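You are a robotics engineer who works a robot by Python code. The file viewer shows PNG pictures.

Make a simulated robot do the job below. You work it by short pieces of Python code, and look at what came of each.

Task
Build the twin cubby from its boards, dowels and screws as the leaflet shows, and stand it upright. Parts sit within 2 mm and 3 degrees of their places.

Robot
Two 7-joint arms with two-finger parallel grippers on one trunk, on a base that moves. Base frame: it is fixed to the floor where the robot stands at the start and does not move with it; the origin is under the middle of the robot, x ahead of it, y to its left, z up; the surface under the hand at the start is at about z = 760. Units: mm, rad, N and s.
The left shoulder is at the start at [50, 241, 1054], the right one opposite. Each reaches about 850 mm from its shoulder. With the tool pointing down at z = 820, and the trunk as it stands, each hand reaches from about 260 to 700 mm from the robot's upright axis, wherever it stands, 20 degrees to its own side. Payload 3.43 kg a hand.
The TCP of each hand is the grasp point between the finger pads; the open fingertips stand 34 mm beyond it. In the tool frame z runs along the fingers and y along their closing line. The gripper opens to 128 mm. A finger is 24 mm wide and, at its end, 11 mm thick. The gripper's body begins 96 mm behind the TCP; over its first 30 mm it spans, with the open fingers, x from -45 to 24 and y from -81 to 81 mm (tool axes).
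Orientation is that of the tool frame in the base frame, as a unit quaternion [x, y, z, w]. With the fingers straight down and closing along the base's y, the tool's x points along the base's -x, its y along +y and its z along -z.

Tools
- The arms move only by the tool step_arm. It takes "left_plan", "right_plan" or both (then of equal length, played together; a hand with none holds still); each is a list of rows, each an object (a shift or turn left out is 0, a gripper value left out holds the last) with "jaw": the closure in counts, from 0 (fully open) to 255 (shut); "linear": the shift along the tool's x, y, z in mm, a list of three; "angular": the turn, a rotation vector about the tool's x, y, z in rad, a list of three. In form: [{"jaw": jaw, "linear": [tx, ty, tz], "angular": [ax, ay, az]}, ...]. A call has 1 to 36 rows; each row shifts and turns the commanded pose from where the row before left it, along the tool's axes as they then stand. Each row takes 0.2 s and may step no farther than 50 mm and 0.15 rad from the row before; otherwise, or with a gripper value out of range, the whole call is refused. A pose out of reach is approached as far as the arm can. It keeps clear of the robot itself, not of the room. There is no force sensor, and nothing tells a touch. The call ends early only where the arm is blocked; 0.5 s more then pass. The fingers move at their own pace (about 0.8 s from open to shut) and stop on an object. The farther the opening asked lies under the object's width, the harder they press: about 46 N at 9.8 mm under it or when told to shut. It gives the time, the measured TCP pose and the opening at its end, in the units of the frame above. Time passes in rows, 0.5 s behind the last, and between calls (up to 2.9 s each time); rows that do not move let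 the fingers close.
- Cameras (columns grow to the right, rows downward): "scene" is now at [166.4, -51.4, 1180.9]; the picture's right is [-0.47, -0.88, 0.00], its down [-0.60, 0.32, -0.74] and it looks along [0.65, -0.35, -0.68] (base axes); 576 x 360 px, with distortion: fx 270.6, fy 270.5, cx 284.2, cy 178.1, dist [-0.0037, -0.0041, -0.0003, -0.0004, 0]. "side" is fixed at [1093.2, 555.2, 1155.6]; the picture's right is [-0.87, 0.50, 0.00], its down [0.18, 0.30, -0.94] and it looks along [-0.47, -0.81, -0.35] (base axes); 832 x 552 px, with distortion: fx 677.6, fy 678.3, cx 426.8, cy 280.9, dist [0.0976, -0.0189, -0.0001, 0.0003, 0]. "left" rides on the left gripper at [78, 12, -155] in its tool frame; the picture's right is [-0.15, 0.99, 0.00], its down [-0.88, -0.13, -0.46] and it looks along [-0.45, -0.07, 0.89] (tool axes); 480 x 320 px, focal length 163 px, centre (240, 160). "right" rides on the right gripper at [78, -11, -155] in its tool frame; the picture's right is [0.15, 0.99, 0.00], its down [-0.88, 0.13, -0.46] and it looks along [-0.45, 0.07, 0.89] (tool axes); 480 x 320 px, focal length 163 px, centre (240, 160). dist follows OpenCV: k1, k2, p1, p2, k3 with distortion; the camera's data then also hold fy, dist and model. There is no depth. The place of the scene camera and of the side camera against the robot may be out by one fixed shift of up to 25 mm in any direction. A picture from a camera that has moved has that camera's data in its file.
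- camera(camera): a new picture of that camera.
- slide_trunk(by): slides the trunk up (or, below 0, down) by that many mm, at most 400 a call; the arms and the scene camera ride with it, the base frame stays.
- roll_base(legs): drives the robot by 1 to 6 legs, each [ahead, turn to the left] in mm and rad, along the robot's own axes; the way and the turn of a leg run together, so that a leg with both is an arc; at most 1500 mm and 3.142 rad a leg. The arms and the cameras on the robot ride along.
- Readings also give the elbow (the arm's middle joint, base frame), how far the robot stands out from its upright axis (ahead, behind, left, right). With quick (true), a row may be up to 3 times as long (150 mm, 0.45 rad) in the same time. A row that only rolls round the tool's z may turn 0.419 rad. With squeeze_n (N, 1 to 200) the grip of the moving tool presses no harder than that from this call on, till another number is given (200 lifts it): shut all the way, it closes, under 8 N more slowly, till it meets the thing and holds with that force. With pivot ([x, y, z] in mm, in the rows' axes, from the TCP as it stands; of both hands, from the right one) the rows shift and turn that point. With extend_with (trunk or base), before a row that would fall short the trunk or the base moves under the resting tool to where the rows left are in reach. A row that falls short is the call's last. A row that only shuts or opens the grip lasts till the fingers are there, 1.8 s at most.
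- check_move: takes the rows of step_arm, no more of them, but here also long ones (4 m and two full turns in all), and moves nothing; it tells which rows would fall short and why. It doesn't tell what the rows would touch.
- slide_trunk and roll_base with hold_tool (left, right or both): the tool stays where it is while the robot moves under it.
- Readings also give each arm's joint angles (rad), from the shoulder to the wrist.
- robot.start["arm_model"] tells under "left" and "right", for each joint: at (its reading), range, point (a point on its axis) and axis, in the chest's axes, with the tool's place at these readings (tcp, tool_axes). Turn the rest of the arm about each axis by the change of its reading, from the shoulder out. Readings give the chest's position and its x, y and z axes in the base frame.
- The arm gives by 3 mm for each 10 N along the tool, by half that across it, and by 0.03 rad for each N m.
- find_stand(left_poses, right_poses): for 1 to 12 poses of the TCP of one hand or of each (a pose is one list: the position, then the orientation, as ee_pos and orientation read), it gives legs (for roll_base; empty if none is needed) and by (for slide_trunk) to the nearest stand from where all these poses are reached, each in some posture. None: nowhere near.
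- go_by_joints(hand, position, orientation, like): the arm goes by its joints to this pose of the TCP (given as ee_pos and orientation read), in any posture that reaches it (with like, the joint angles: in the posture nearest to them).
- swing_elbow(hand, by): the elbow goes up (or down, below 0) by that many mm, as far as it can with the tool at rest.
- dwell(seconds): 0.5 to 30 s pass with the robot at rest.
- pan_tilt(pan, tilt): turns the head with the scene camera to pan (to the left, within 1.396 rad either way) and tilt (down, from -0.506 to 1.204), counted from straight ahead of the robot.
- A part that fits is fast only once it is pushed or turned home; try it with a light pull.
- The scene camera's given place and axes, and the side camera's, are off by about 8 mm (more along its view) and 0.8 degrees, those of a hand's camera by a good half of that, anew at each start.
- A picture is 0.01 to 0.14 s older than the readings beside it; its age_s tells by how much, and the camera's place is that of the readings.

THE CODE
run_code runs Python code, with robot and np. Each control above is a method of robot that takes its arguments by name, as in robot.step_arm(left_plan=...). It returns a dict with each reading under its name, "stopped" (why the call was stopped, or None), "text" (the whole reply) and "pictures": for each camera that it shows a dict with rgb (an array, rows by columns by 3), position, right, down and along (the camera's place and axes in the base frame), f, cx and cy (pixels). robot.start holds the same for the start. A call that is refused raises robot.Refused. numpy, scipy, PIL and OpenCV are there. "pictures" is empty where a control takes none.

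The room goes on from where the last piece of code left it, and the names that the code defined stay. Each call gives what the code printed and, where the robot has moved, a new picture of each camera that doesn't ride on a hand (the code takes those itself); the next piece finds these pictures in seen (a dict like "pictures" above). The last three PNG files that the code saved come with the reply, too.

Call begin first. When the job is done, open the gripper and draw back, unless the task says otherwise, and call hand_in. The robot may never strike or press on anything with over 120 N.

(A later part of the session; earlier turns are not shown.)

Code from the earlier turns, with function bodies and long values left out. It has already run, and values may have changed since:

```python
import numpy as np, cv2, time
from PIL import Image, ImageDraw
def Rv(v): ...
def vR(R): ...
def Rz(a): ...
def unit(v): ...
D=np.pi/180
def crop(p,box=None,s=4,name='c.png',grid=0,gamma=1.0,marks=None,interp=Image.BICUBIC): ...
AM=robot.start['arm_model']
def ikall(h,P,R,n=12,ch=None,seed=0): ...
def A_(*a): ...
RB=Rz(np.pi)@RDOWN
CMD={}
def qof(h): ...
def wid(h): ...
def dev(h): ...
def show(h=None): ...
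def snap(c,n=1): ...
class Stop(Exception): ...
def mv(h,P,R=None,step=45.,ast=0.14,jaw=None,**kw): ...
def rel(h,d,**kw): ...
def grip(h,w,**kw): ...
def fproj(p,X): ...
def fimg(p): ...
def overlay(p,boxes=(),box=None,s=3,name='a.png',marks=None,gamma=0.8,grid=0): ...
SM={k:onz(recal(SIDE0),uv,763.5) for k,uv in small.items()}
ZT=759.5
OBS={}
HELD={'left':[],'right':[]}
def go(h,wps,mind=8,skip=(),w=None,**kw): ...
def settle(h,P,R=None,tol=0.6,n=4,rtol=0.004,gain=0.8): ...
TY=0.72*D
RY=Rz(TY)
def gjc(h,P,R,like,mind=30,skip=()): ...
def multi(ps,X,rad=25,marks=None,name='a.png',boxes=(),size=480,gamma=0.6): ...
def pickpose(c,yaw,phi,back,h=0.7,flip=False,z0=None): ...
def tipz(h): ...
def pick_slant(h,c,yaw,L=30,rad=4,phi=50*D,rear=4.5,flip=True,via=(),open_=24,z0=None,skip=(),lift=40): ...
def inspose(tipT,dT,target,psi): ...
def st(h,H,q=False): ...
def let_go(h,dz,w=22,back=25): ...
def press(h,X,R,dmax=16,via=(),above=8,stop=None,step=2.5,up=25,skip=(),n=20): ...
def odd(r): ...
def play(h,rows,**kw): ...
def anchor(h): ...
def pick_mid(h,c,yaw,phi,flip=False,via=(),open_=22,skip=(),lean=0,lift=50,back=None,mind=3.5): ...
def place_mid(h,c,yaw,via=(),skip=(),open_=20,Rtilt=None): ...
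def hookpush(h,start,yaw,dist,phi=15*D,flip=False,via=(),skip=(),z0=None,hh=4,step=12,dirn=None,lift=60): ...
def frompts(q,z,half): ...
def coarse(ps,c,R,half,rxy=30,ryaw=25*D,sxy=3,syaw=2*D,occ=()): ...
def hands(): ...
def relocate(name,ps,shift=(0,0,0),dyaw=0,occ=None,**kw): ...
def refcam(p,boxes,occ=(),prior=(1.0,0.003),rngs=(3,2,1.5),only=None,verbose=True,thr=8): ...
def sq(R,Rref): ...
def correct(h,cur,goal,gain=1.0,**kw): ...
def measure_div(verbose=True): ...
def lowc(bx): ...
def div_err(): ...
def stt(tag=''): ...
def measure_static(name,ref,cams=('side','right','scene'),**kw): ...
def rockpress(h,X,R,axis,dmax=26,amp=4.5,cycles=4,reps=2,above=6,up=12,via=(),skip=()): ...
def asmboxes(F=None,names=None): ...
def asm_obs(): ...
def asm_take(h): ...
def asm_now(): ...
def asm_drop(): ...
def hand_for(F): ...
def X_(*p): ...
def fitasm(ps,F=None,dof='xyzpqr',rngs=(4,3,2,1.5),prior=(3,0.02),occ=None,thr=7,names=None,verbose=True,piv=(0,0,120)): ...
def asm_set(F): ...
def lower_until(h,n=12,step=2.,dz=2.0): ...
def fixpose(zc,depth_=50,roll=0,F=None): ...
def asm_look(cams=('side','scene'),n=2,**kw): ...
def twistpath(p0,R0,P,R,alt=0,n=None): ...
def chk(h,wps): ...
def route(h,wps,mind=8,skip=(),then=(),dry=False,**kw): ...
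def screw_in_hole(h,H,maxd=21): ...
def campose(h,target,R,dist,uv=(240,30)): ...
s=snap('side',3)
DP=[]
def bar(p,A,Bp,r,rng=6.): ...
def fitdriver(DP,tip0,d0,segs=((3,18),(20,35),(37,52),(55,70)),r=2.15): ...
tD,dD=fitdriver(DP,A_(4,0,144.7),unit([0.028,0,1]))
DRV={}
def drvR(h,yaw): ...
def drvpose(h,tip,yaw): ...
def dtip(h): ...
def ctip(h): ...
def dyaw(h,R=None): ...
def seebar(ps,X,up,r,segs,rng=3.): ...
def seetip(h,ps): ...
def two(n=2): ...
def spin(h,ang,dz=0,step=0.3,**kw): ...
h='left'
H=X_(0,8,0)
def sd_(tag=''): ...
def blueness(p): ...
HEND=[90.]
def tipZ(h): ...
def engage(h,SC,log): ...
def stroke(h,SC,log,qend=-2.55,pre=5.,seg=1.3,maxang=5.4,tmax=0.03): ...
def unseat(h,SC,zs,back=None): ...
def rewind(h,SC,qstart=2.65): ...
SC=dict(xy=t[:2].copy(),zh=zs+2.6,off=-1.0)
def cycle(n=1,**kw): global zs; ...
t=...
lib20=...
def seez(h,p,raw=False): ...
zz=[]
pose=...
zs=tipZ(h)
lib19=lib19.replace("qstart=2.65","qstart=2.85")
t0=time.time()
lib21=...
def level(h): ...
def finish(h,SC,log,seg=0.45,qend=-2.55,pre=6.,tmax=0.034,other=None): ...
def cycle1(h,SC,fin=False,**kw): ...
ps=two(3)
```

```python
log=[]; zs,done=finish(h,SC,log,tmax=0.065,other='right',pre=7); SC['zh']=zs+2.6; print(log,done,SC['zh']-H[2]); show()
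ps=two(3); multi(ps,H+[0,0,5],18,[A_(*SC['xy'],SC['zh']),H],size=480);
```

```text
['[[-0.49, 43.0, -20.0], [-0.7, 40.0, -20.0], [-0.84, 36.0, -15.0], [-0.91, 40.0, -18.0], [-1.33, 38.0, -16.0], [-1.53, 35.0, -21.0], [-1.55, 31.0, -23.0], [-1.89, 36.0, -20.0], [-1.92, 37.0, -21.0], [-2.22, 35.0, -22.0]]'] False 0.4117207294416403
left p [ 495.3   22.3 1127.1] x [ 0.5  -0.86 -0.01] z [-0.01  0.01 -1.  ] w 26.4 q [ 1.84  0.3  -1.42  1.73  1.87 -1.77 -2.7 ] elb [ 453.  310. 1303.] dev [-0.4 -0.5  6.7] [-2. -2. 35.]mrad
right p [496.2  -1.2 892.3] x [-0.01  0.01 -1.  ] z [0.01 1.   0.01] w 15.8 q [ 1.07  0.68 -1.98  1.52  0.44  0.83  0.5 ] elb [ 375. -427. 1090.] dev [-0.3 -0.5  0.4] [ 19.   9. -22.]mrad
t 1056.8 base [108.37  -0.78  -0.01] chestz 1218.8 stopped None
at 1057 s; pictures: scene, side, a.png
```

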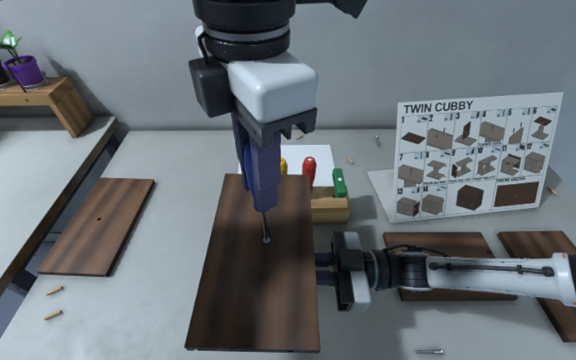

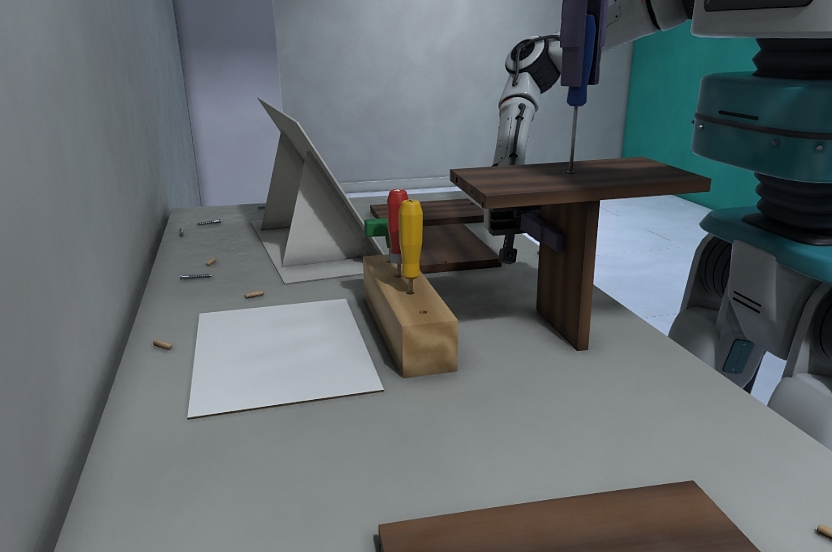

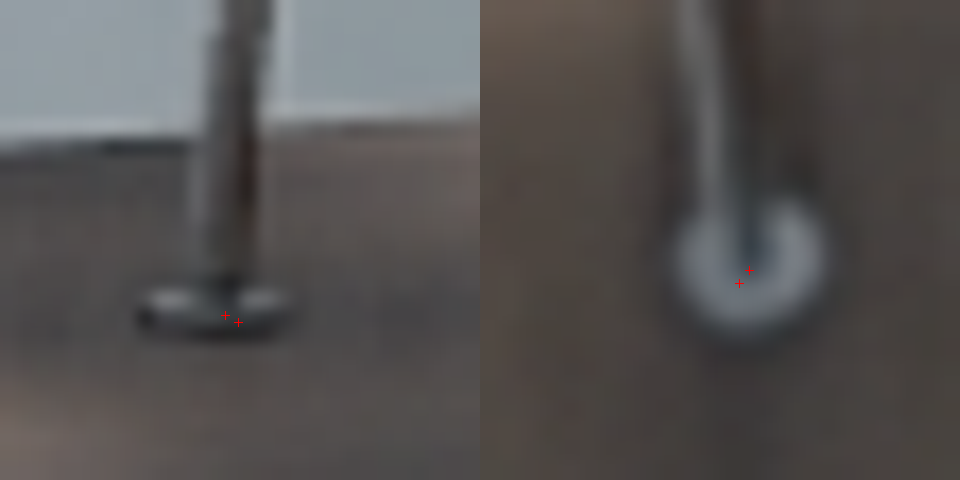

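```python
lib22 = r'''
def tighten(h,SC,seg=0.08,qend=-2.6,pre=7.,rise=16,other=None,base_=None):
    sg=1 if h=='left' else -1
    rel(h,(0,0,SC['zh']-2.6-pre+SC['off']-ctip(h)[2]),step=2.5); z0=tipZ(h); T=[]; O=[]; zz=[]; done=False; i=0
    while sg*qof(h)[6]-qend>0.1:
        spin(h,-seg,dz=seg*3/6.283,step=0.1); T.append(round(dev(h)[1][2]*1000)); i+=1
        if other: O.append(round(dev(other)[1][2]*1000))
        if i%8==0: zz.append(round(tipZ(h)-z0,2))
        ref=base_ if base_ is not None else (np.percentile(T[:-1],70) if len(T)>8 else 45)
        if T[-1]>max(ref,25)+rise: done=True; break
        if len(zz)>=3 and zz[-3]-zz[-1]<0.15: done='slip'; break
    z=tipZ(h); SC['zh']=z+2.6
    print('tq',T,'other',O[-6:],'z',np.array(zz).tolist(),'head %.2f'%(SC['zh']-SC['H'][2]),done); return done
def reseat(h,SC):
    log=[]; unseat(h,SC,SC['zh']-2.6); rewind(h,SC); level(h); ok,z=engage(h,SC,log); print(log)
    if not ok: raise Stop('not seated')
'''
open('lib22.py','w').write(lib22); exec(lib22)
reseat(h,SC); done=tighten(h,SC,other='right')
ps=two(3); multi(ps,H+[0,0,5],18,[A_(*SC['xy'],SC['zh']),H],size=480);
```

```text
['e[-0.4  0.4] z-2.6', 'tries 0 z-2.6']
tq [41, 46, 46, 40, 46, 42, 42, 47, 41, 49, 39, 44, 38, 46, 45, 49, 41, 39, 46, 43, 51, 41, 44, 36, 40, 43, 44, 50, 47, 43, 50, 42, 48, 44, 42, 49, 48, 50, 41, 45, 43, 51, 41, 49, 39, 48, 58, 59, 59, 55, 51, 43, 44, 37, 32, 29] other [-29, -24, -21, -20, -17, -14] z [-0.22, -0.61, -0.75, -1.04, -1.46, -1.45, -1.32] head -1.08 slip
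at 1106 s; pictures: scene, side, a.png
```

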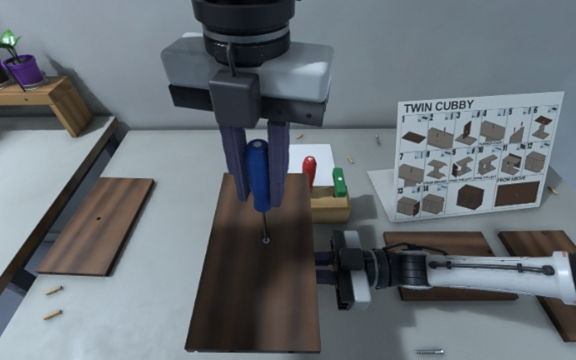

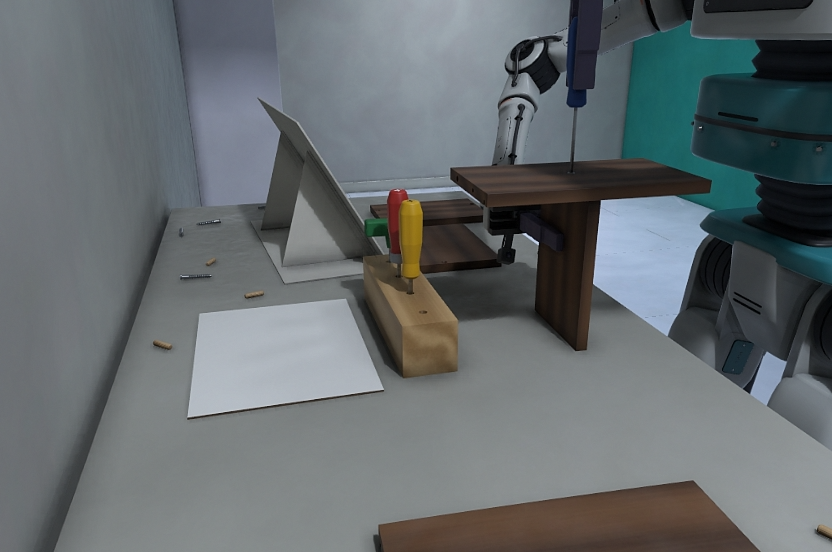

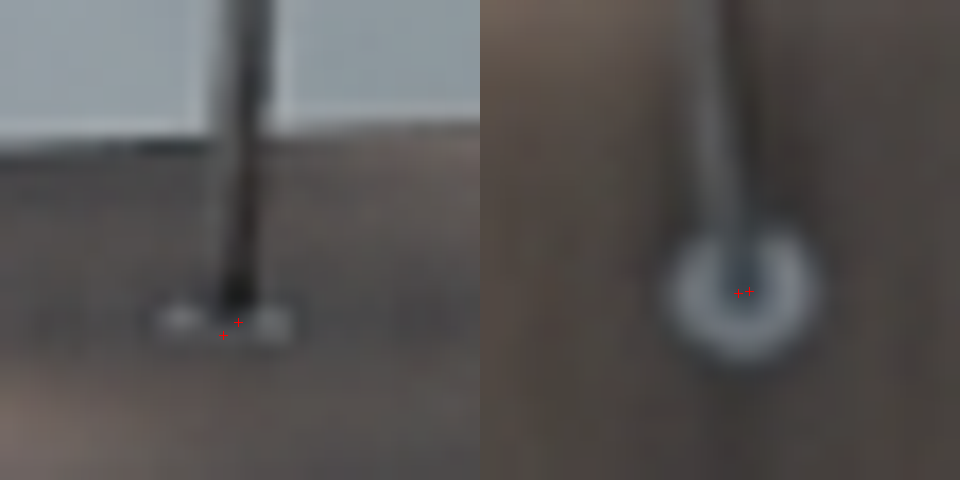

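```python
show(); print('seez raw',seez(h,ps[0],True),'seetip-dtip',pose(h)[1].T@(seetip(h,ps)-dtip(h)))
p=snap('left',3); P,R=pose(h)
topc=P+R@(tD-dD*190)
im1=multi([p],topc,25,[topc],name=None,size=480)
im2=multi(ps,P+R@A_(0,0,10),65,[topc,P+R@(tD-dD*86)],name=None,size=480)
Image.fromarray(np.hstack([im1,im2])).save('a.png')
```

```text
left p [ 495.2   21.7 1123.9] x [ 0.97 -0.23 -0.01] z [-0.01  0.   -1.  ] w 29.8 q [ 1.87  0.31 -1.46  1.73  1.9  -1.73 -1.9 ] elb [ 449.  312. 1309.] dev [-0.3  0.2  6.4] [-5. -5. 29.]mrad
right p [496.7  -0.9 892.4] x [ 0.01  0.01 -1.  ] z [0.01 1.   0.01] w 15.8 q [ 1.07  0.68 -1.98  1.52  0.44  0.84  0.5 ] elb [ 371. -425. 1089.] dev [ 0.2 -0.1  0.5] [ 19.  -3. -14.]mrad
t 1106.4 base [108.37  -0.78  -0.01] chestz 1217.5 stopped None
seez raw 87.07613277435303 seetip-dtip [-0.85 -1.15  0.01]
at 1106 s; pictures: a.png
```

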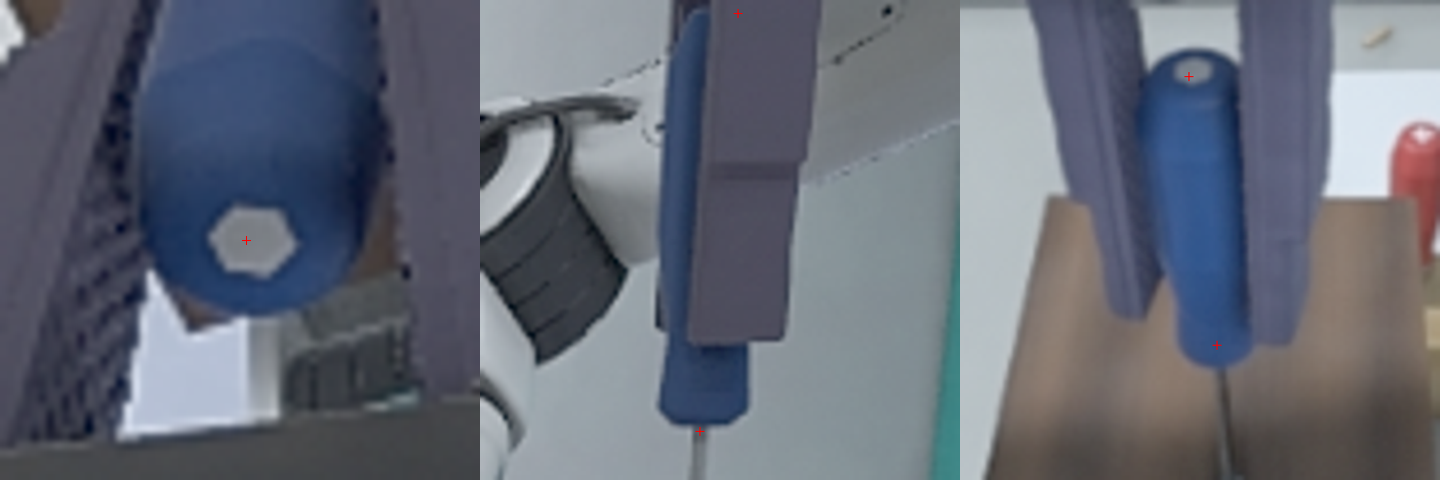

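```python
for i in range(14):
    spin(h,0.07,step=0.1); tq=dev(h)[1][2]*1000; print(round(tq),wid(h),end=' | ')
    if wid(h)<26.7 and tq<14: break
print()
rel(h,(0,0,6),step=3); rel(h,(0,0,30),step=10); anchor(h); show()
ps=two(4); p=snap('left',3); P,R=pose(h); topc=P+R@(tD-dD*190)
print('seez raw',seez(h,ps[0],True),'seetip-dtip',pose(h)[1].T@(seetip(h,ps)-dtip(h)))
im1=multi([p],topc,25,[topc],name=None,size=480)
im2=multi(ps,H,14,None,name=None,size=480)
Image.fromarray(np.hstack([im1,im2])).save('a.png')
```

```text
7 29.7 | 2 29.7 | -25 29.7 | -46 29.8 | -40 30.4 | -31 30.9 | -33 30.6 | -27 30.5 | -25 30.6 | -17 29.7 | -18 28.6 | -10 28.2 | -5 26.9 | -22 26.5 | 
left p [ 492.7   20.4 1155.8] x [ 0.75  0.66 -0.02] z [-0.01 -0.01 -1.  ] w 26.5 q [ 2.    0.31 -1.52  1.69  2.02 -1.69 -0.99] elb [ 434.  316. 1346.] dev [0. 0. 0.] [0. 0. 0.]mrad
right p [496.6  -1.5 892.3] x [-0.01  0.01 -1.  ] z [-0.02  1.    0.01] w 15.8 q [ 1.09  0.67 -2.    1.5   0.42  0.86  0.53] elb [ 376. -422. 1092.] dev [ 0.1 -0.8  0.4] [13. 10. 12.]mrad
t 1116.0 base [108.37  -0.78  -0.01] chestz 1218.7 stopped None
seez raw 87.62063026428223 seetip-dtip [-0.75 -0.34  0.01]
at 1116 s; pictures: scene, side, a.png
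```

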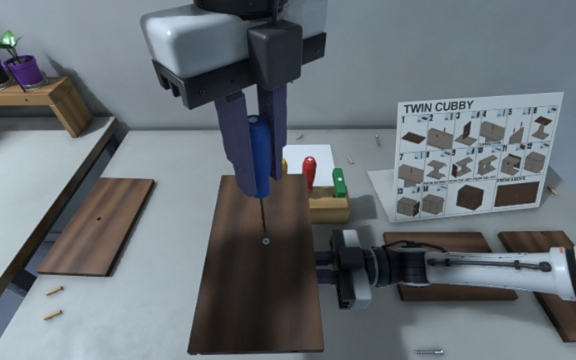

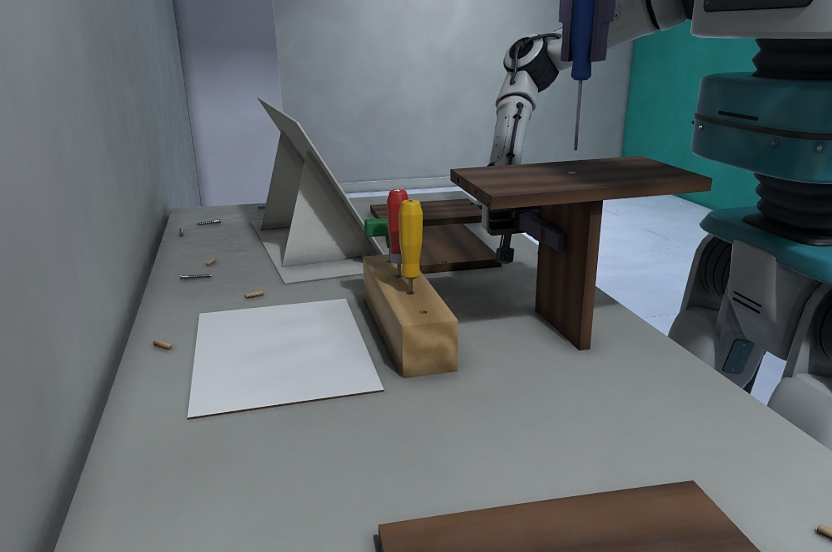

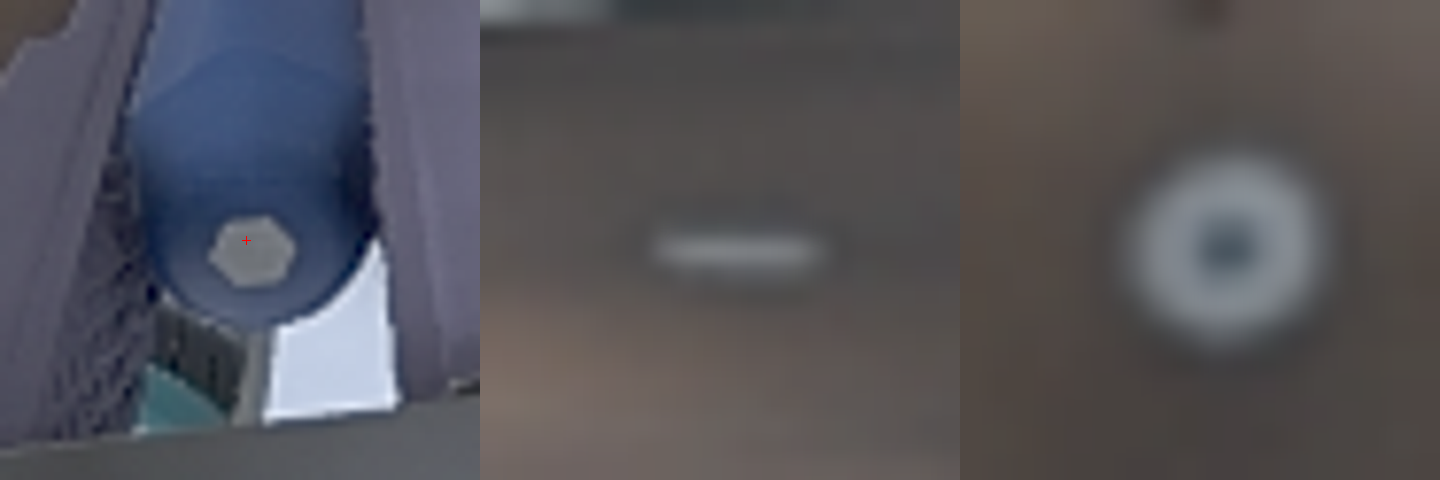

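```python
lib22=lib22.replace("if T[-1]>max(ref,25)+rise: done=True; break","if T[-1]>max(ref,25)+rise or wid(h)>w0+0.7: done=True; break").replace("z0=tipZ(h); T=[]","z0=tipZ(h); w0=wid(h); T=[]").replace("print('tq',T,","print('w',w0,wid(h),'tq',T,")
lib22+=r'''
def liftoff(h,up=30):
    for i in range(6):
        spin(h,0.04,step=0.1)
        if dev(h)[1][2]<0.01: break
    rel(h,(0,0,7),step=3); rel(h,(0,0,up),step=10); anchor(h)
'''
open('lib22.py','w').write(lib22); exec(lib22)
tD=tD+A_(-0.6,-0.3,-1.3); DRV[h]=(tD,dD)
level(h); log=[]; ok,z=engage(h,SC,log); print(log)
if ok: done=tighten(h,SC,other='right',seg=0.05,base_=42)
liftoff(h); show()
ps=two(4); multi(ps,H,14,None,size=400);
```

```text
['e[0.1 0.2] z-2.1', 'tries 0 z-2.1']
w 26.5 27.3 tq [-5, 0, -3, 25, 43, 55, 58] other [10, 10, -3, -15, -23, -25] z [] head -1.34 True
left p [ 495.2   21.1 1152.7] x [ 0.88  0.47 -0.01] z [-0.02  0.   -1.  ] w 27.3 q [ 1.97  0.3  -1.5   1.68  1.99 -1.72 -1.22] elb [ 442.  314. 1337.] dev [0. 0. 0.] [0. 0. 0.]mrad
right p [495.8  -0.7 893.8] x [-0.    0.01 -1.  ] z [-0.02  1.    0.01] w 15.8 q [ 1.09  0.67 -1.99  1.5   0.42  0.86  0.52] elb [ 376. -424. 1095.] dev [-0.6  0.   1.9] [16.  4. 10.]mrad
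t 1128.3 base [108.37  -0.78  -0.01] chestz 1218.1 stopped None
at 1128 s; pictures: scene, side, a.png
```

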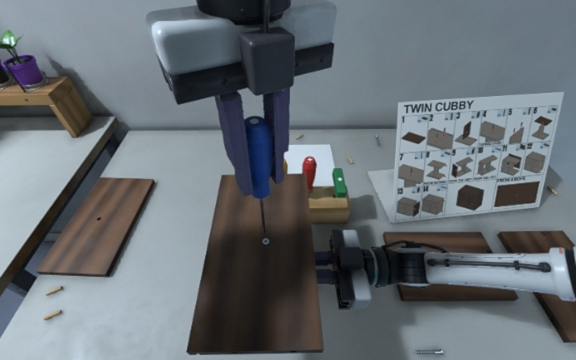

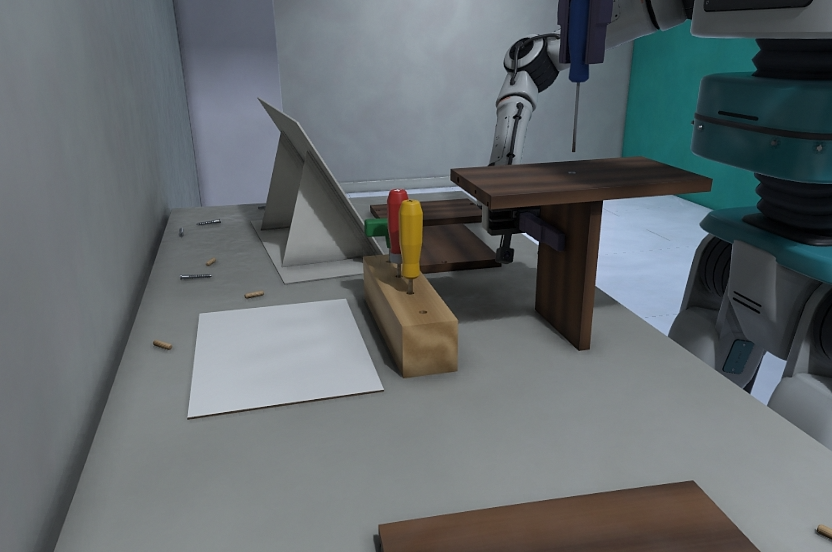

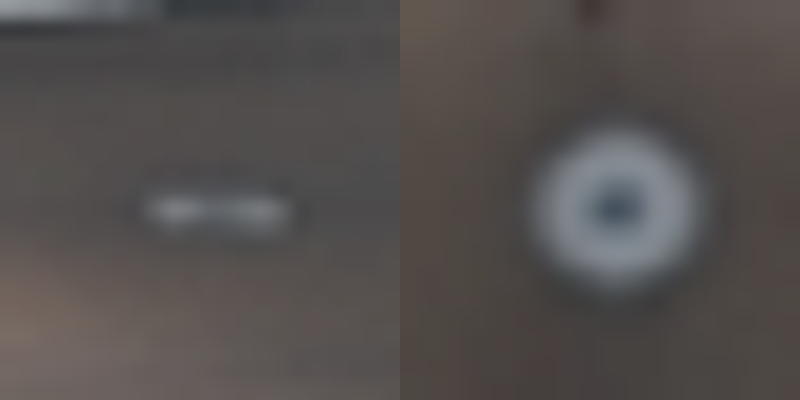

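```python
RH0=A_(709.5,71.5,829.7)
P,R=drvpose(h,RH0+[0,0,12],np.pi/2+TY)
go(h,[(A_(560,50,1170),R),(A_(P[0]-15,P[1],1165),R),(P+[0,0,90],R),(P,R)],mind=6); settle(h,P,R,n=3); anchor(h); show(h)
s=snap('side',3); p=snap('left',3); t=dtip(h)
multi([s,p],RH0,22,[RH0,t],size=480);
```

```text
Traceback (most recent call last):
  File "code101", line 4, in <module>
    go(h,[(A_(560,50,1170),R),(A_(P[0]-15,P[1],1165),R),(P+[0,0,90],R),(P,R)],mind=6); settle(h,P,R,n=3); anchor(h); show(h)
    ~~^^^^^^^^^^^^^^^^^^^^^^^^^^^^^^^^^^^^^^^^^^^^^^^^^^^^^^^^^^^^^^^^^^^^^^^^^^^^^^^
Stop: too near: {'screw': (-1.4, 'held', 0)}
at 1128 s; pictures: none, as the robot has not moved
```

```python
OBS.pop('screw')
go(h,[(A_(560,50,1170),R),(A_(P[0]-15,P[1],1165),R),(P+[0,0,90],R),(P,R)],mind=6); settle(h,P,R,n=3); anchor(h); show(h)
s=snap('side',3); p=snap('left',3); t=dtip(h)
multi([s,p],RH0,22,[RH0,t],size=480);
```

```text
left p [710.8  69.3 984. ] x [-0.02  1.   -0.02] z [-0.01 -0.02 -1.  ] w 27.2 q [ 1.66  0.11 -1.79  0.82  1.81 -1.48 -0.86] elb [ 471.  250. 1241.] dev [0. 0. 0.] [0. 0. 0.]mrad
at 1134 s; pictures: scene, side, a.png
```

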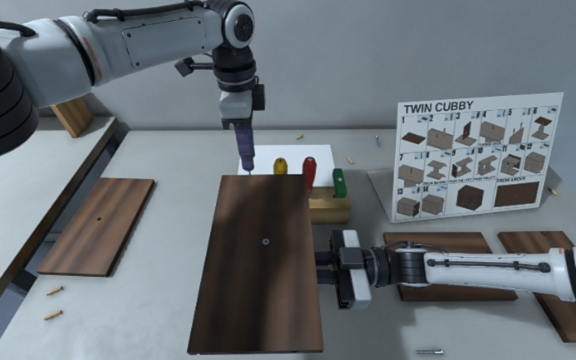

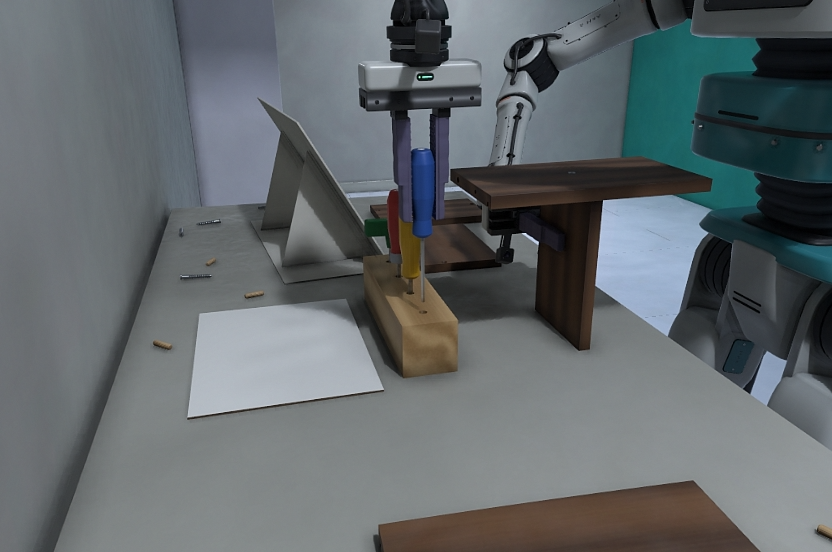

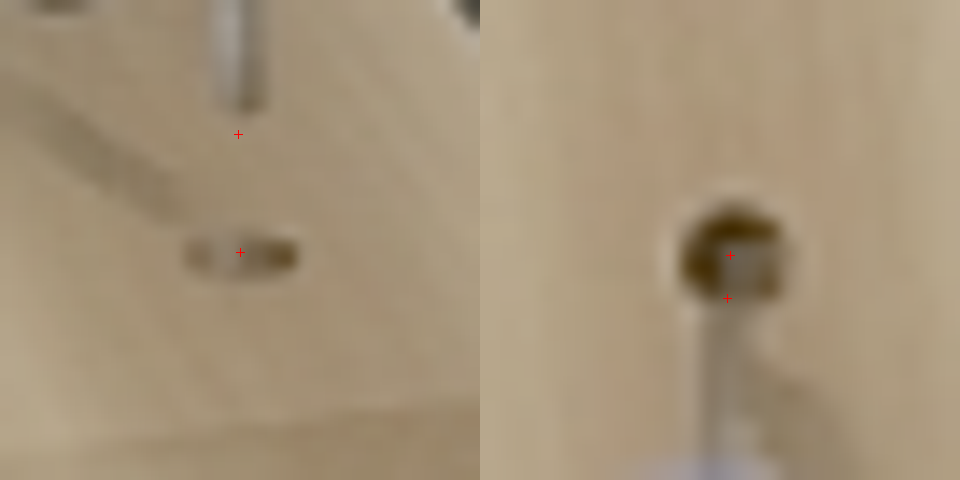

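```python
def rack_driver(h):
    rel(h,(0,0,-20),step=6); assert dev(h)[0][2]<3
    rel(h,(0,0,772-dtip(h)[2]),step=12); dz=lower_until(h,step=2,dz=2.2); print('tip z',dtip(h)[2]); rel(h,(0,0,dz-0.5))
    grip(h,34); grip(h,56); HELD[h]=[]; rel(h,(0,0,105),step=25); anchor(h)
    OBS['blue']=(A_(709,71,893),RY,A_(20,20,63))
rack_driver('left')
go('left',[(A_(640,250,1080),None),(A_(520,380,1000),Rz(40*D)@RB)])
anchor('right'); ps,F=asm_look(('side','scene','right'))
Pf2,Rf2=CMD['right']; Pl=A_(Pf2[0],Pf2[1],952)
w=[(Pl,Rf2),(Pl,Rf2@Rz(-1.6)),(Pl,Rf2@Rz(-np.pi*0.999))]
go('right',w,step=15,ast=0.09,mind=6); show('right')
ps,F=asm_look(('side','scene','right'))
Fg=(A_(500,40,ZT),Rz(np.pi+TY)); print(F[0],vR(Fg[1]@F[1].T)*1000)
P1,R1=hand_for((Fg[0]+[0,0,8],Fg[1])); go('right',[(P1,R1)],mind=3,step=15); print(settle('right',P1,R1,n=3,rtol=0.003))
rel('right',(0,0,-4),step=4); dz=lower_until('right',step=1.5,dz=1.5); rel('right',(0,0,dz-0.3)); show('right')
ps,F=asm_look(('side','scene','right')); print(F[0],vR(Fg[1]@F[1].T)*1000)
```

```text
tip z 771.2585954546563
fitasm n [305, 179, 132] med 0.15 inl 0.92 dx [ 0.3 -0.5 -1.5 -1.  -0.1  0.1]
right p [496.2   1.  949.1] x [0.01 0.01 1.  ] z [-0.01  1.   -0.01] w 15.8 q [ 0.67  0.78 -1.25  1.7  -0.38  0.73 -1.94] elb [ 306. -450. 1040.] dev [ 0.4  1.9 -2.9] [-18.   3.  -3.]mrad
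fitasm n [280, 105, 133] med 0.17 inl 0.92 dx [-0.4 -0.5 -0.9  0.2 -0.1  0. ]
[495.13  30.47 858.2 ] [-7.44 -6.73  0.75]
[-0.45 -0.11  0.12]
right p [497.8  10.3 851.4] x [-0.    0.02  1.  ] z [-0.01  1.   -0.02] w 15.8 q [ 0.55  0.59 -1.22  1.35 -0.41  0.88 -2.13] elb [ 301. -398.  994.] dev [-1.3 -0.1  0.4] [ 2.  2. -0.]mrad
fitasm n [295, 177, 129] med 0.12 inl 0.97 dx [ 0.5  0.7 -1.   0.1  0.1 -0.3]
[497.86  39.98 759.3 ] [-1.02  0.24  4.06]
at 1160 s; pictures: scene, side
```

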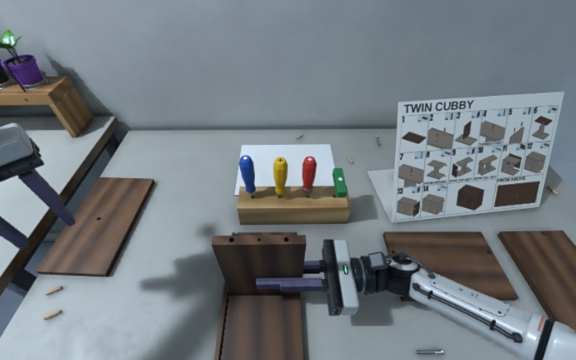

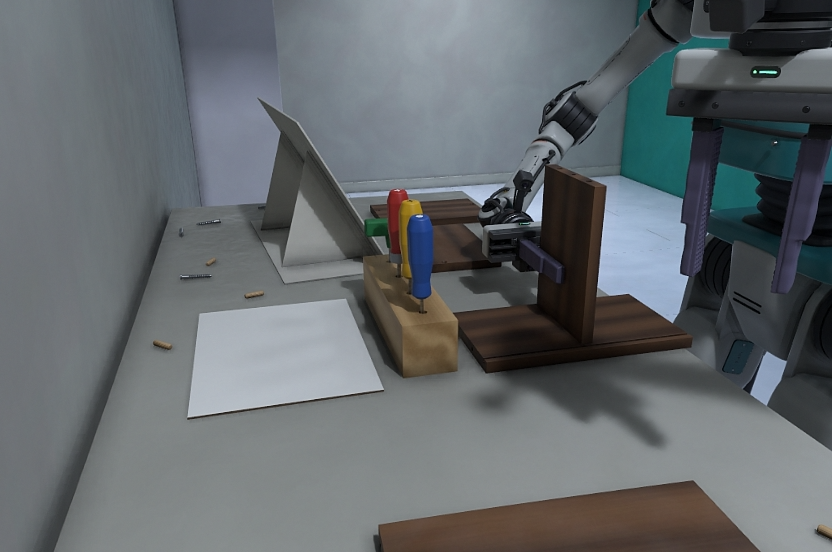

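```python
import time
show()
for k,v in OBS.items(): print(k,v[0].round(0),v[2].round(0),'yaw %.0f'%(np.arctan2(v[1][1,0],v[1][0,0])/D))
print(SM)
ps=two(1)
overlay(ps[0],asmboxes(asm_now())+[OBS[k] for k in('B2','S1','S2')],s=1.6,name='a.png'); overlay(ps[1],asmboxes(asm_now())+[OBS[k] for k in('B2','S1','S2')],s=2.2,name='b.png')
print([ (h,np.array(AM[h]['range']).round(2).tolist()) for h in ('left','right')])
```

```text
left p [ 522.5  382.1 1000.2] x [0.77 0.64 0.01] z [ 0.01 -0.   -1.  ] w 56.3 q [ 1.87  1.31 -1.86  1.9   1.64 -1.54 -1.85] elb [ 259.  535. 1239.] dev [2.5 2.1 0.2] [-1. -7. -2.]mrad
right p [497.8  10.3 851.4] x [-0.    0.02  1.  ] z [-0.01  1.   -0.02] w 15.8 q [ 0.55  0.59 -1.22  1.35 -0.41  0.88 -2.13] elb [ 301. -398.  994.] dev [-1.3 -0.1  0.4] [ 2.  2. -0.]mrad
t 1159.8 base [108.37  -0.78  -0.01] chestz 1218.6 stopped None
table [ 739. -150.  744.] [375. 698.  15.] yaw 1
wall [1170.    0. 1000.] [  50. 2000. 1000.] yaw 1
rack [711. -32. 795.] [ 35. 138.  35.] yaw 1
yellow [709.   1. 893.] [17. 17. 63.] yaw 1
red [711. -63. 893.] [17. 17. 63.] yaw 1
green [ 712. -128.  860.] [50. 12. 30.] yaw 1
leaflet [ 780. -486.  892.] [225. 155.   5.] yaw -83
leafstand [ 845. -478.  835.] [170.  50.  75.] yaw -83
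B2 [681. 458. 768.] [144.  80.   8.] yaw -2
S1 [ 564. -374.  768.] [120.  80.   8.] yaw 90
S2 [ 526. -624.  768.] [120.  80.   8.] yaw 1
BACK [885. -14. 761.] [150. 109.   2.] yaw 91
bench [ 800. 1000.  745.] [330. 380.  30.] yaw 1
d3 [455. 461. 764.] [15.  4.  4.] yaw -60
d4 [503. 486. 764.] [15.  4.  4.] yaw -61
blue [709.  71. 893.] [20. 20. 63.] yaw 1
{'d1': (array([418.98, 196.12, 763.5 ]), np.float64(1.044952735399603)), 'd2': (array([489.62, 272.66, 763.5 ]), np.float64(1.1806307476966702)), 'd3': (array([454.59, 461.04, 763.5 ]), np.float64(-1.0555851847669175)), 'd4': (array([503.07, 486.34, 763.5 ]), np.float64(-1.058296434553478)), 'd5': array([1037.23,  -61.14,  763.5 ]), 'd6': array([ 918.45, -217.47,  763.5 ]), 'd7': array([ 991.34, -405.08,  763.5 ]), 's1': (array([405.08, 438.64, 763.5 ]), np.float64(-1.0292362041862506)), 's2': array([ 389.28, -282.65,  763.5 ]), 's3': array([1010.67, -328.14,  763.5 ]), 's4': array([1056.49, -613.57,  763.5 ]), 's5': array([1005.08, -688.47,  763.5 ]), 's6': array([ 890.67, -787.4 ,  763.5 ])}
[('left', [[-1.15, 2.97], [-0.4, 2.57], [-2.57, 2.57], [0.03, 2.51], [-2.86, 2.86], [-2.01, 2.01], [-3.0, 3.0]]), ('right', [[-1.15, 2.97], [-0.4, 2.57], [-2.57, 2.57], [0.03, 2.51], [-2.86, 2.86], [-2.01, 2.01], [-3.0, 3.0]])]
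at 1160 s; pictures: a.png, b.png
```

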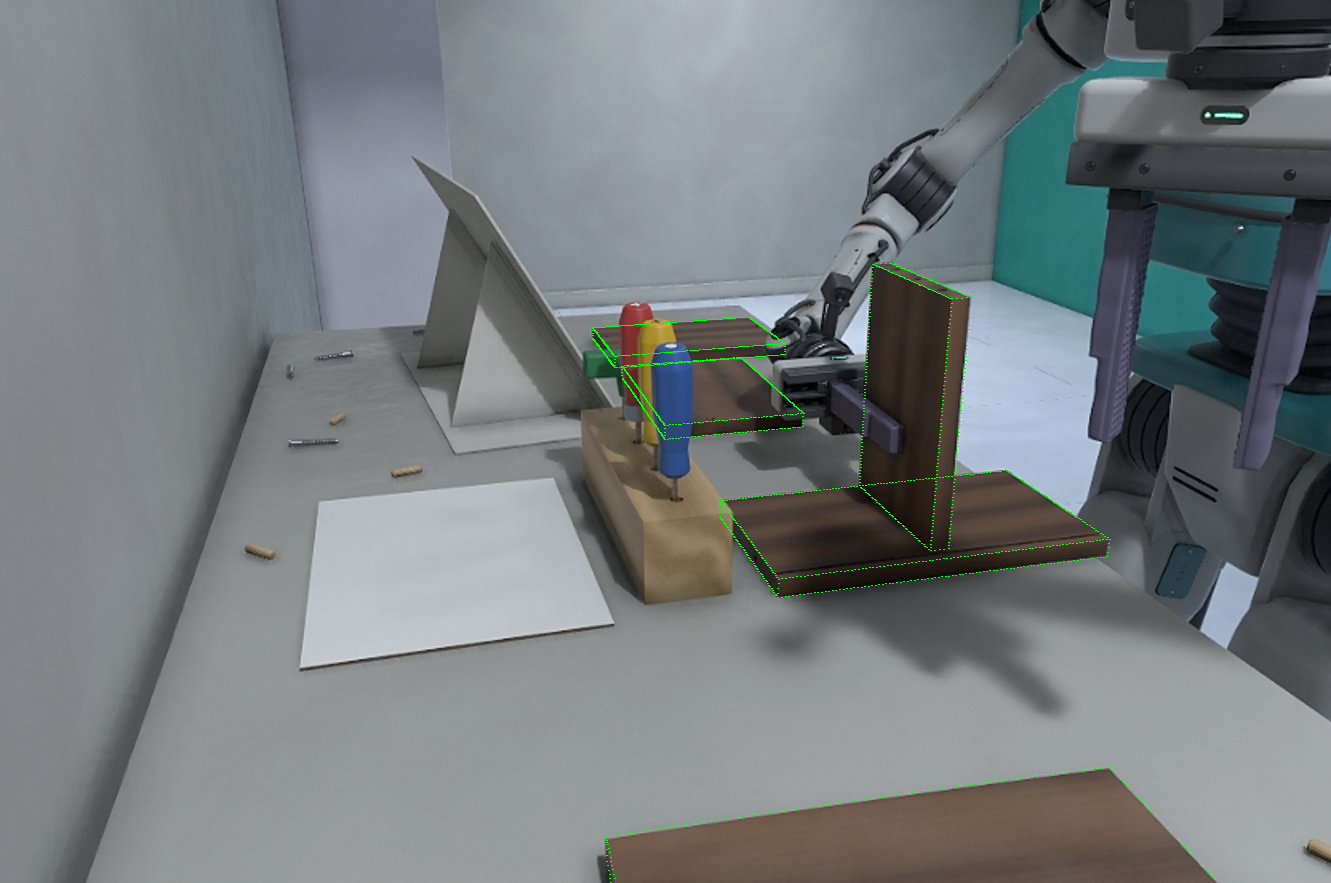

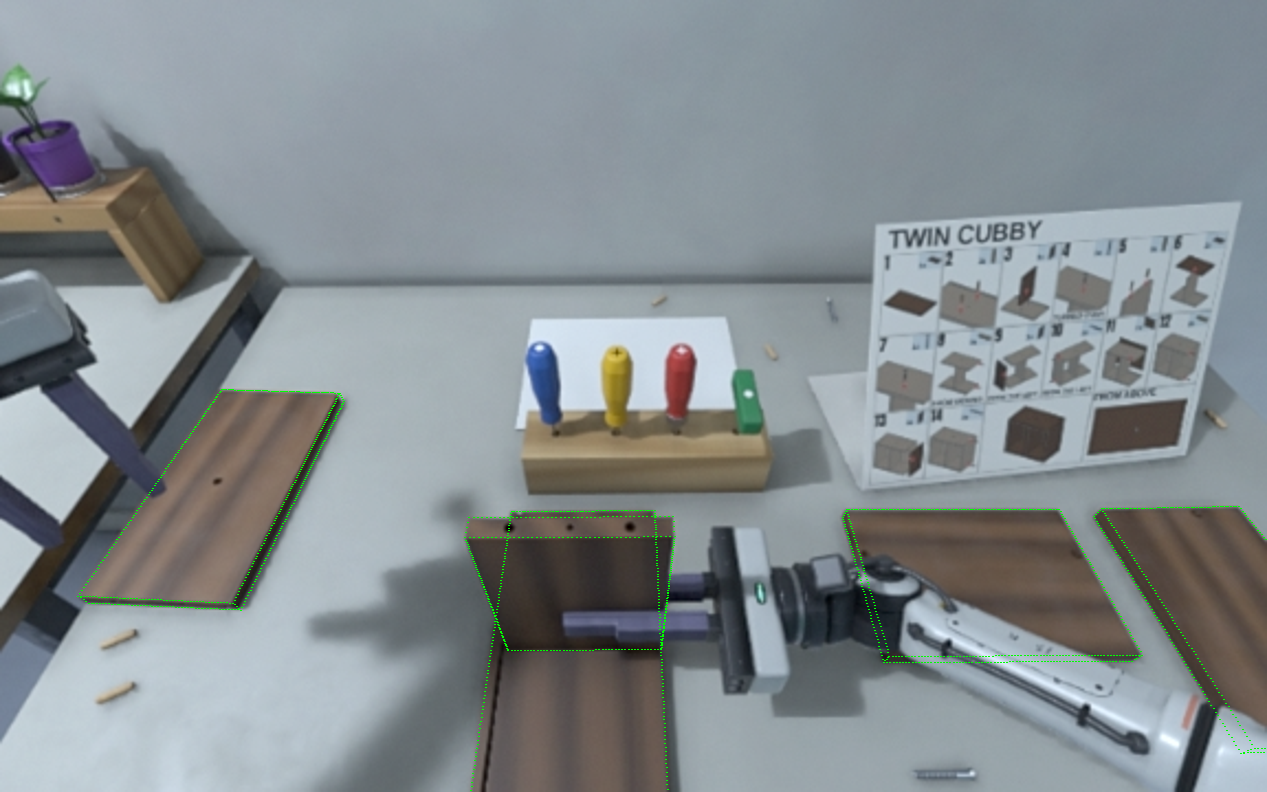

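```python
h='left'; anchor(h)
ps=two(2)
H1=X_(0,50,224); H2=X_(0,-34,224); print(H1,H2)
multi(ps,(H1+H2)/2,70,marks=[H1,H2,X_(0,8,224)],name='a.png',size=600)
def take_dowel(h,name,via=(),**kw):
    c,yaw=SM[name]; OBS.pop(name,None)
    P,R=pickpose(c,yaw,50*D,15-4.5,flip=True)
    if abs(wid(h)-24)>3: grip(h,24)
    route(h,list(via)+[(P+[0,0,80],R)],then=[(P+[0,0,5],R)])
    return pick_slant(h,c,yaw,**kw)
take_dowel('left','d3'); show(h)
p=snap('left',2); crop(p,s=2,name='b.png',gamma=0.7)
```

```text
[498.23 -10.25 983.25] [497.52  73.75 983.34]
Traceback (most recent call last):
  File "code112", line 11, in <module>
    take_dowel('left','d3'); show(h)
    ~~~~~~~~~~^^^^^^^^^^^^^
  File "code112", line 10, in take_dowel
    return pick_slant(h,c,yaw,**kw)
Stop: left hand would fall short: row 2, 3 (row 2: joint 3, 5 at its end (1 is at the shoulder); short by 11.0 mm and 0.0 rad; another posture of the arm reaches the last pose; with extend_with the robot looks for a place from which the rows are in reach)
at 1164 s; pictures: scene, side, a.png
```

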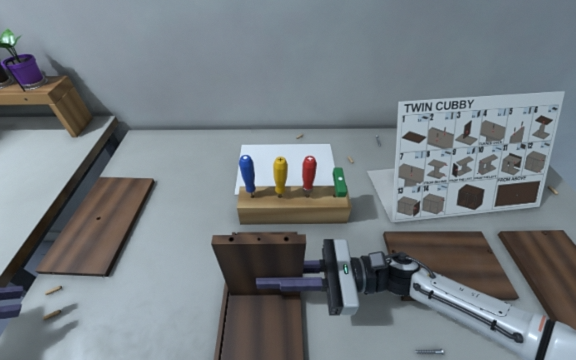

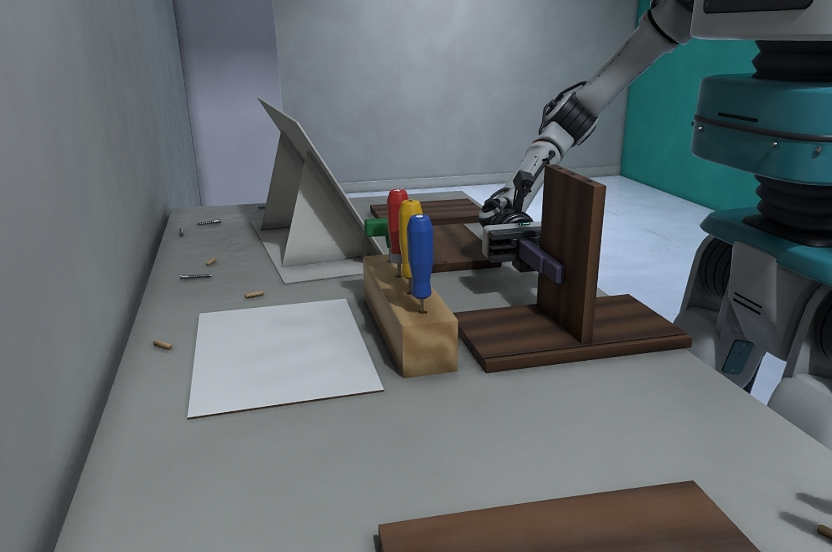

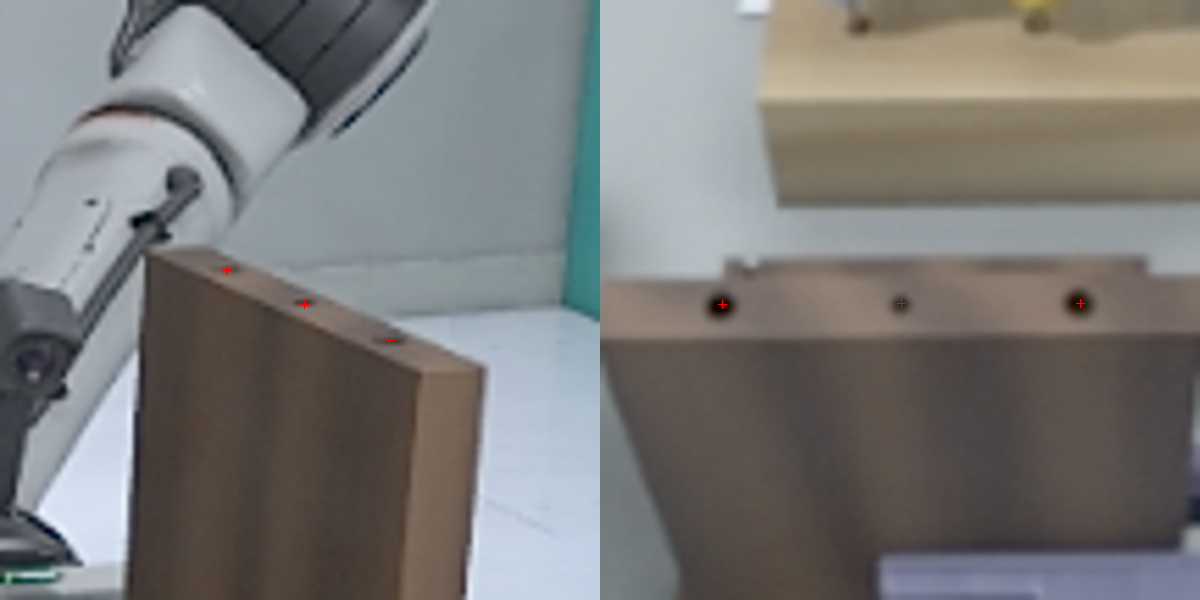

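```python
show('left')
c,yaw=SM['d3']; P,R=pickpose(c,yaw,50*D,10.5,flip=True)
for q,e,m,el in ikall('left',P,R,n=16): print(q.round(2),round(m,2),el.round(0))
tipT=A_(-20,0,45); dT=A_(-np.cos(50*D),0,np.sin(50*D))
for psi in(-102,-90,-60,-30):
    P2,R2=inspose(tipT,dT,H1,psi*D); print(psi)
    for q,e,m,el in ikall('left',P2,R2,n=12): print('  ',q.round(2),round(m,2),el.round(0))
```

```text
left p [438.1 484.3 869.7] x [-0.32  0.56 -0.77] z [ 0.38 -0.67 -0.64] w 24.2 q [ 1.74  1.75 -2.36  1.43  2.68 -1.06 -1.98] elb [ 124.  547. 1198.] dev [-2.3 -1.8 -1.5] [ 1.  1. -3.]mrad
[ 0.61  1.48 -1.58  1.22 -0.05  0.99  0.8 ] 0.99 [ 191.  546. 1178.]
[-0.36  1.39 -0.4   1.22 -0.36  1.03  0.98] 0.79 [ 159.  543. 1151.]
[-0.35  0.86  0.42  1.21 -1.32  1.44  1.37] 0.56 [ 113.  479. 1025.]
[-0.31  0.8   0.48  1.21  1.73 -1.51 -1.76] 0.5 [ 117.  468. 1012.]
[1.3  0.58 2.39 1.21 1.72 1.73 0.16] 0.18 [ 402.  419. 1136.]
[-0.02  0.5   0.87  1.21  1.17 -1.89 -1.81] 0.12 [172. 402. 953.]
[-0.32  1.41 -0.46  1.22  2.81 -1.02 -2.18] 0.05 [ 162.  544. 1154.]
-102
   [ 1.14  0.63 -1.06  1.93 -1.44  1.33 -0.59] 0.59 [ 404.  406. 1116.]
   [ 1.73  0.7  -1.77  1.93  2.11 -0.87  2.37] 0.59 [ 410.  423. 1251.]
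   [ 1.65  0.71 -1.69  1.93 -1.09  0.92 -0.73] 0.59 [ 410.  425. 1235.]
   [ 1.91  0.66 -2.    1.93 -0.83  0.75 -0.9 ] 0.56 [ 408.  412. 1295.]
   [ 1.47  0.71 -1.47  1.93  1.92 -1.05  2.48] 0.52 [ 409.  425. 1194.]
   [ 1.06  0.59 -0.96  1.93  1.65 -1.4   2.56] 0.44 [ 401.  396. 1097.]
-90
   [ 1.07  0.66 -1.    2.07 -1.61  1.29 -0.31] 0.45 [ 392.  415. 1103.]
   [ 2.03  0.67 -2.13  2.07  2.17 -0.54  2.57] 0.43 [ 395.  416. 1321.]
   [ 2.07  0.65 -2.17  2.07 -0.93  0.52 -0.61] 0.4 [ 395.  412. 1329.]
   [ 1.48  0.77 -1.48  2.07  1.73 -0.95  2.81] 0.19 [ 399.  438. 1196.]
   [ 0.92  0.57 -0.82  2.07  1.44 -1.45  2.82] 0.18 [ 385.  391. 1064.]
   [-1.01  2.53  0.9   2.06 -0.81  0.47 -0.69] 0.04 [ 393.  403. 1345.]
-60
   [ 1.24  0.71 -1.26  2.34  1.1  -1.21 -2.58] 0.18 [ 399.  425. 1143.]
   [ 1.1   0.67 -1.12  2.34 -2.07  1.31  0.5 ] 0.18 [ 394.  415. 1110.]
   [ 1.75  0.73 -1.77  2.34  1.15 -0.85 -2.39] 0.18 [ 404.  430. 1256.]
-30
   [ 1.77  0.45 -1.76  2.41  0.9  -1.33 -1.55] 0.1 [ 446.  353. 1270.]
   [ 1.55  0.47 -1.58  2.41 -2.29  1.48  1.46] 0.1 [ 449.  358. 1212.]
at 1164 s; pictures: none, as the robot has not moved
```

```python
h='left'; anchor(h)
QL=[0.61,1.48,-1.58,1.22,-0.05,0.99,0.8]
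go(h,[(A_(450,450,1080),None)])
gjc(h,A_(450,450,1080),R,QL,mind=40)
take_dowel('left','d3'); show(h)
p=snap('left',2); crop(p,s=2,name='b.png',gamma=0.7)
```

```text
left p [ 450.3  449.9 1079.9] x [-0.32  0.56 -0.77] z [ 0.38 -0.67 -0.64] w 24.2 q [ 0.78  2.04 -1.09  1.76 -0.35  1.16  1.52] elb [  81.  523. 1312.] dev [ 0.3 -0.1 -0.1] [-1. -0.  1.]mrad
picked w 6.0 6.0 tipT [-8.4  0.  52.2] [-0.64  0.    0.77]
left p [441.6 488.1 831.4] x [-0.32  0.56 -0.77] z [ 0.38 -0.67 -0.64] w 6.0 q [ 0.64  1.58 -1.54  1.31 -0.12  1.    0.88] elb [ 176.  551. 1206.] dev [-0.1  2.1  2.8] [-3. -1.  3.]mrad
at 1181 s; pictures: scene, side, b.png
```

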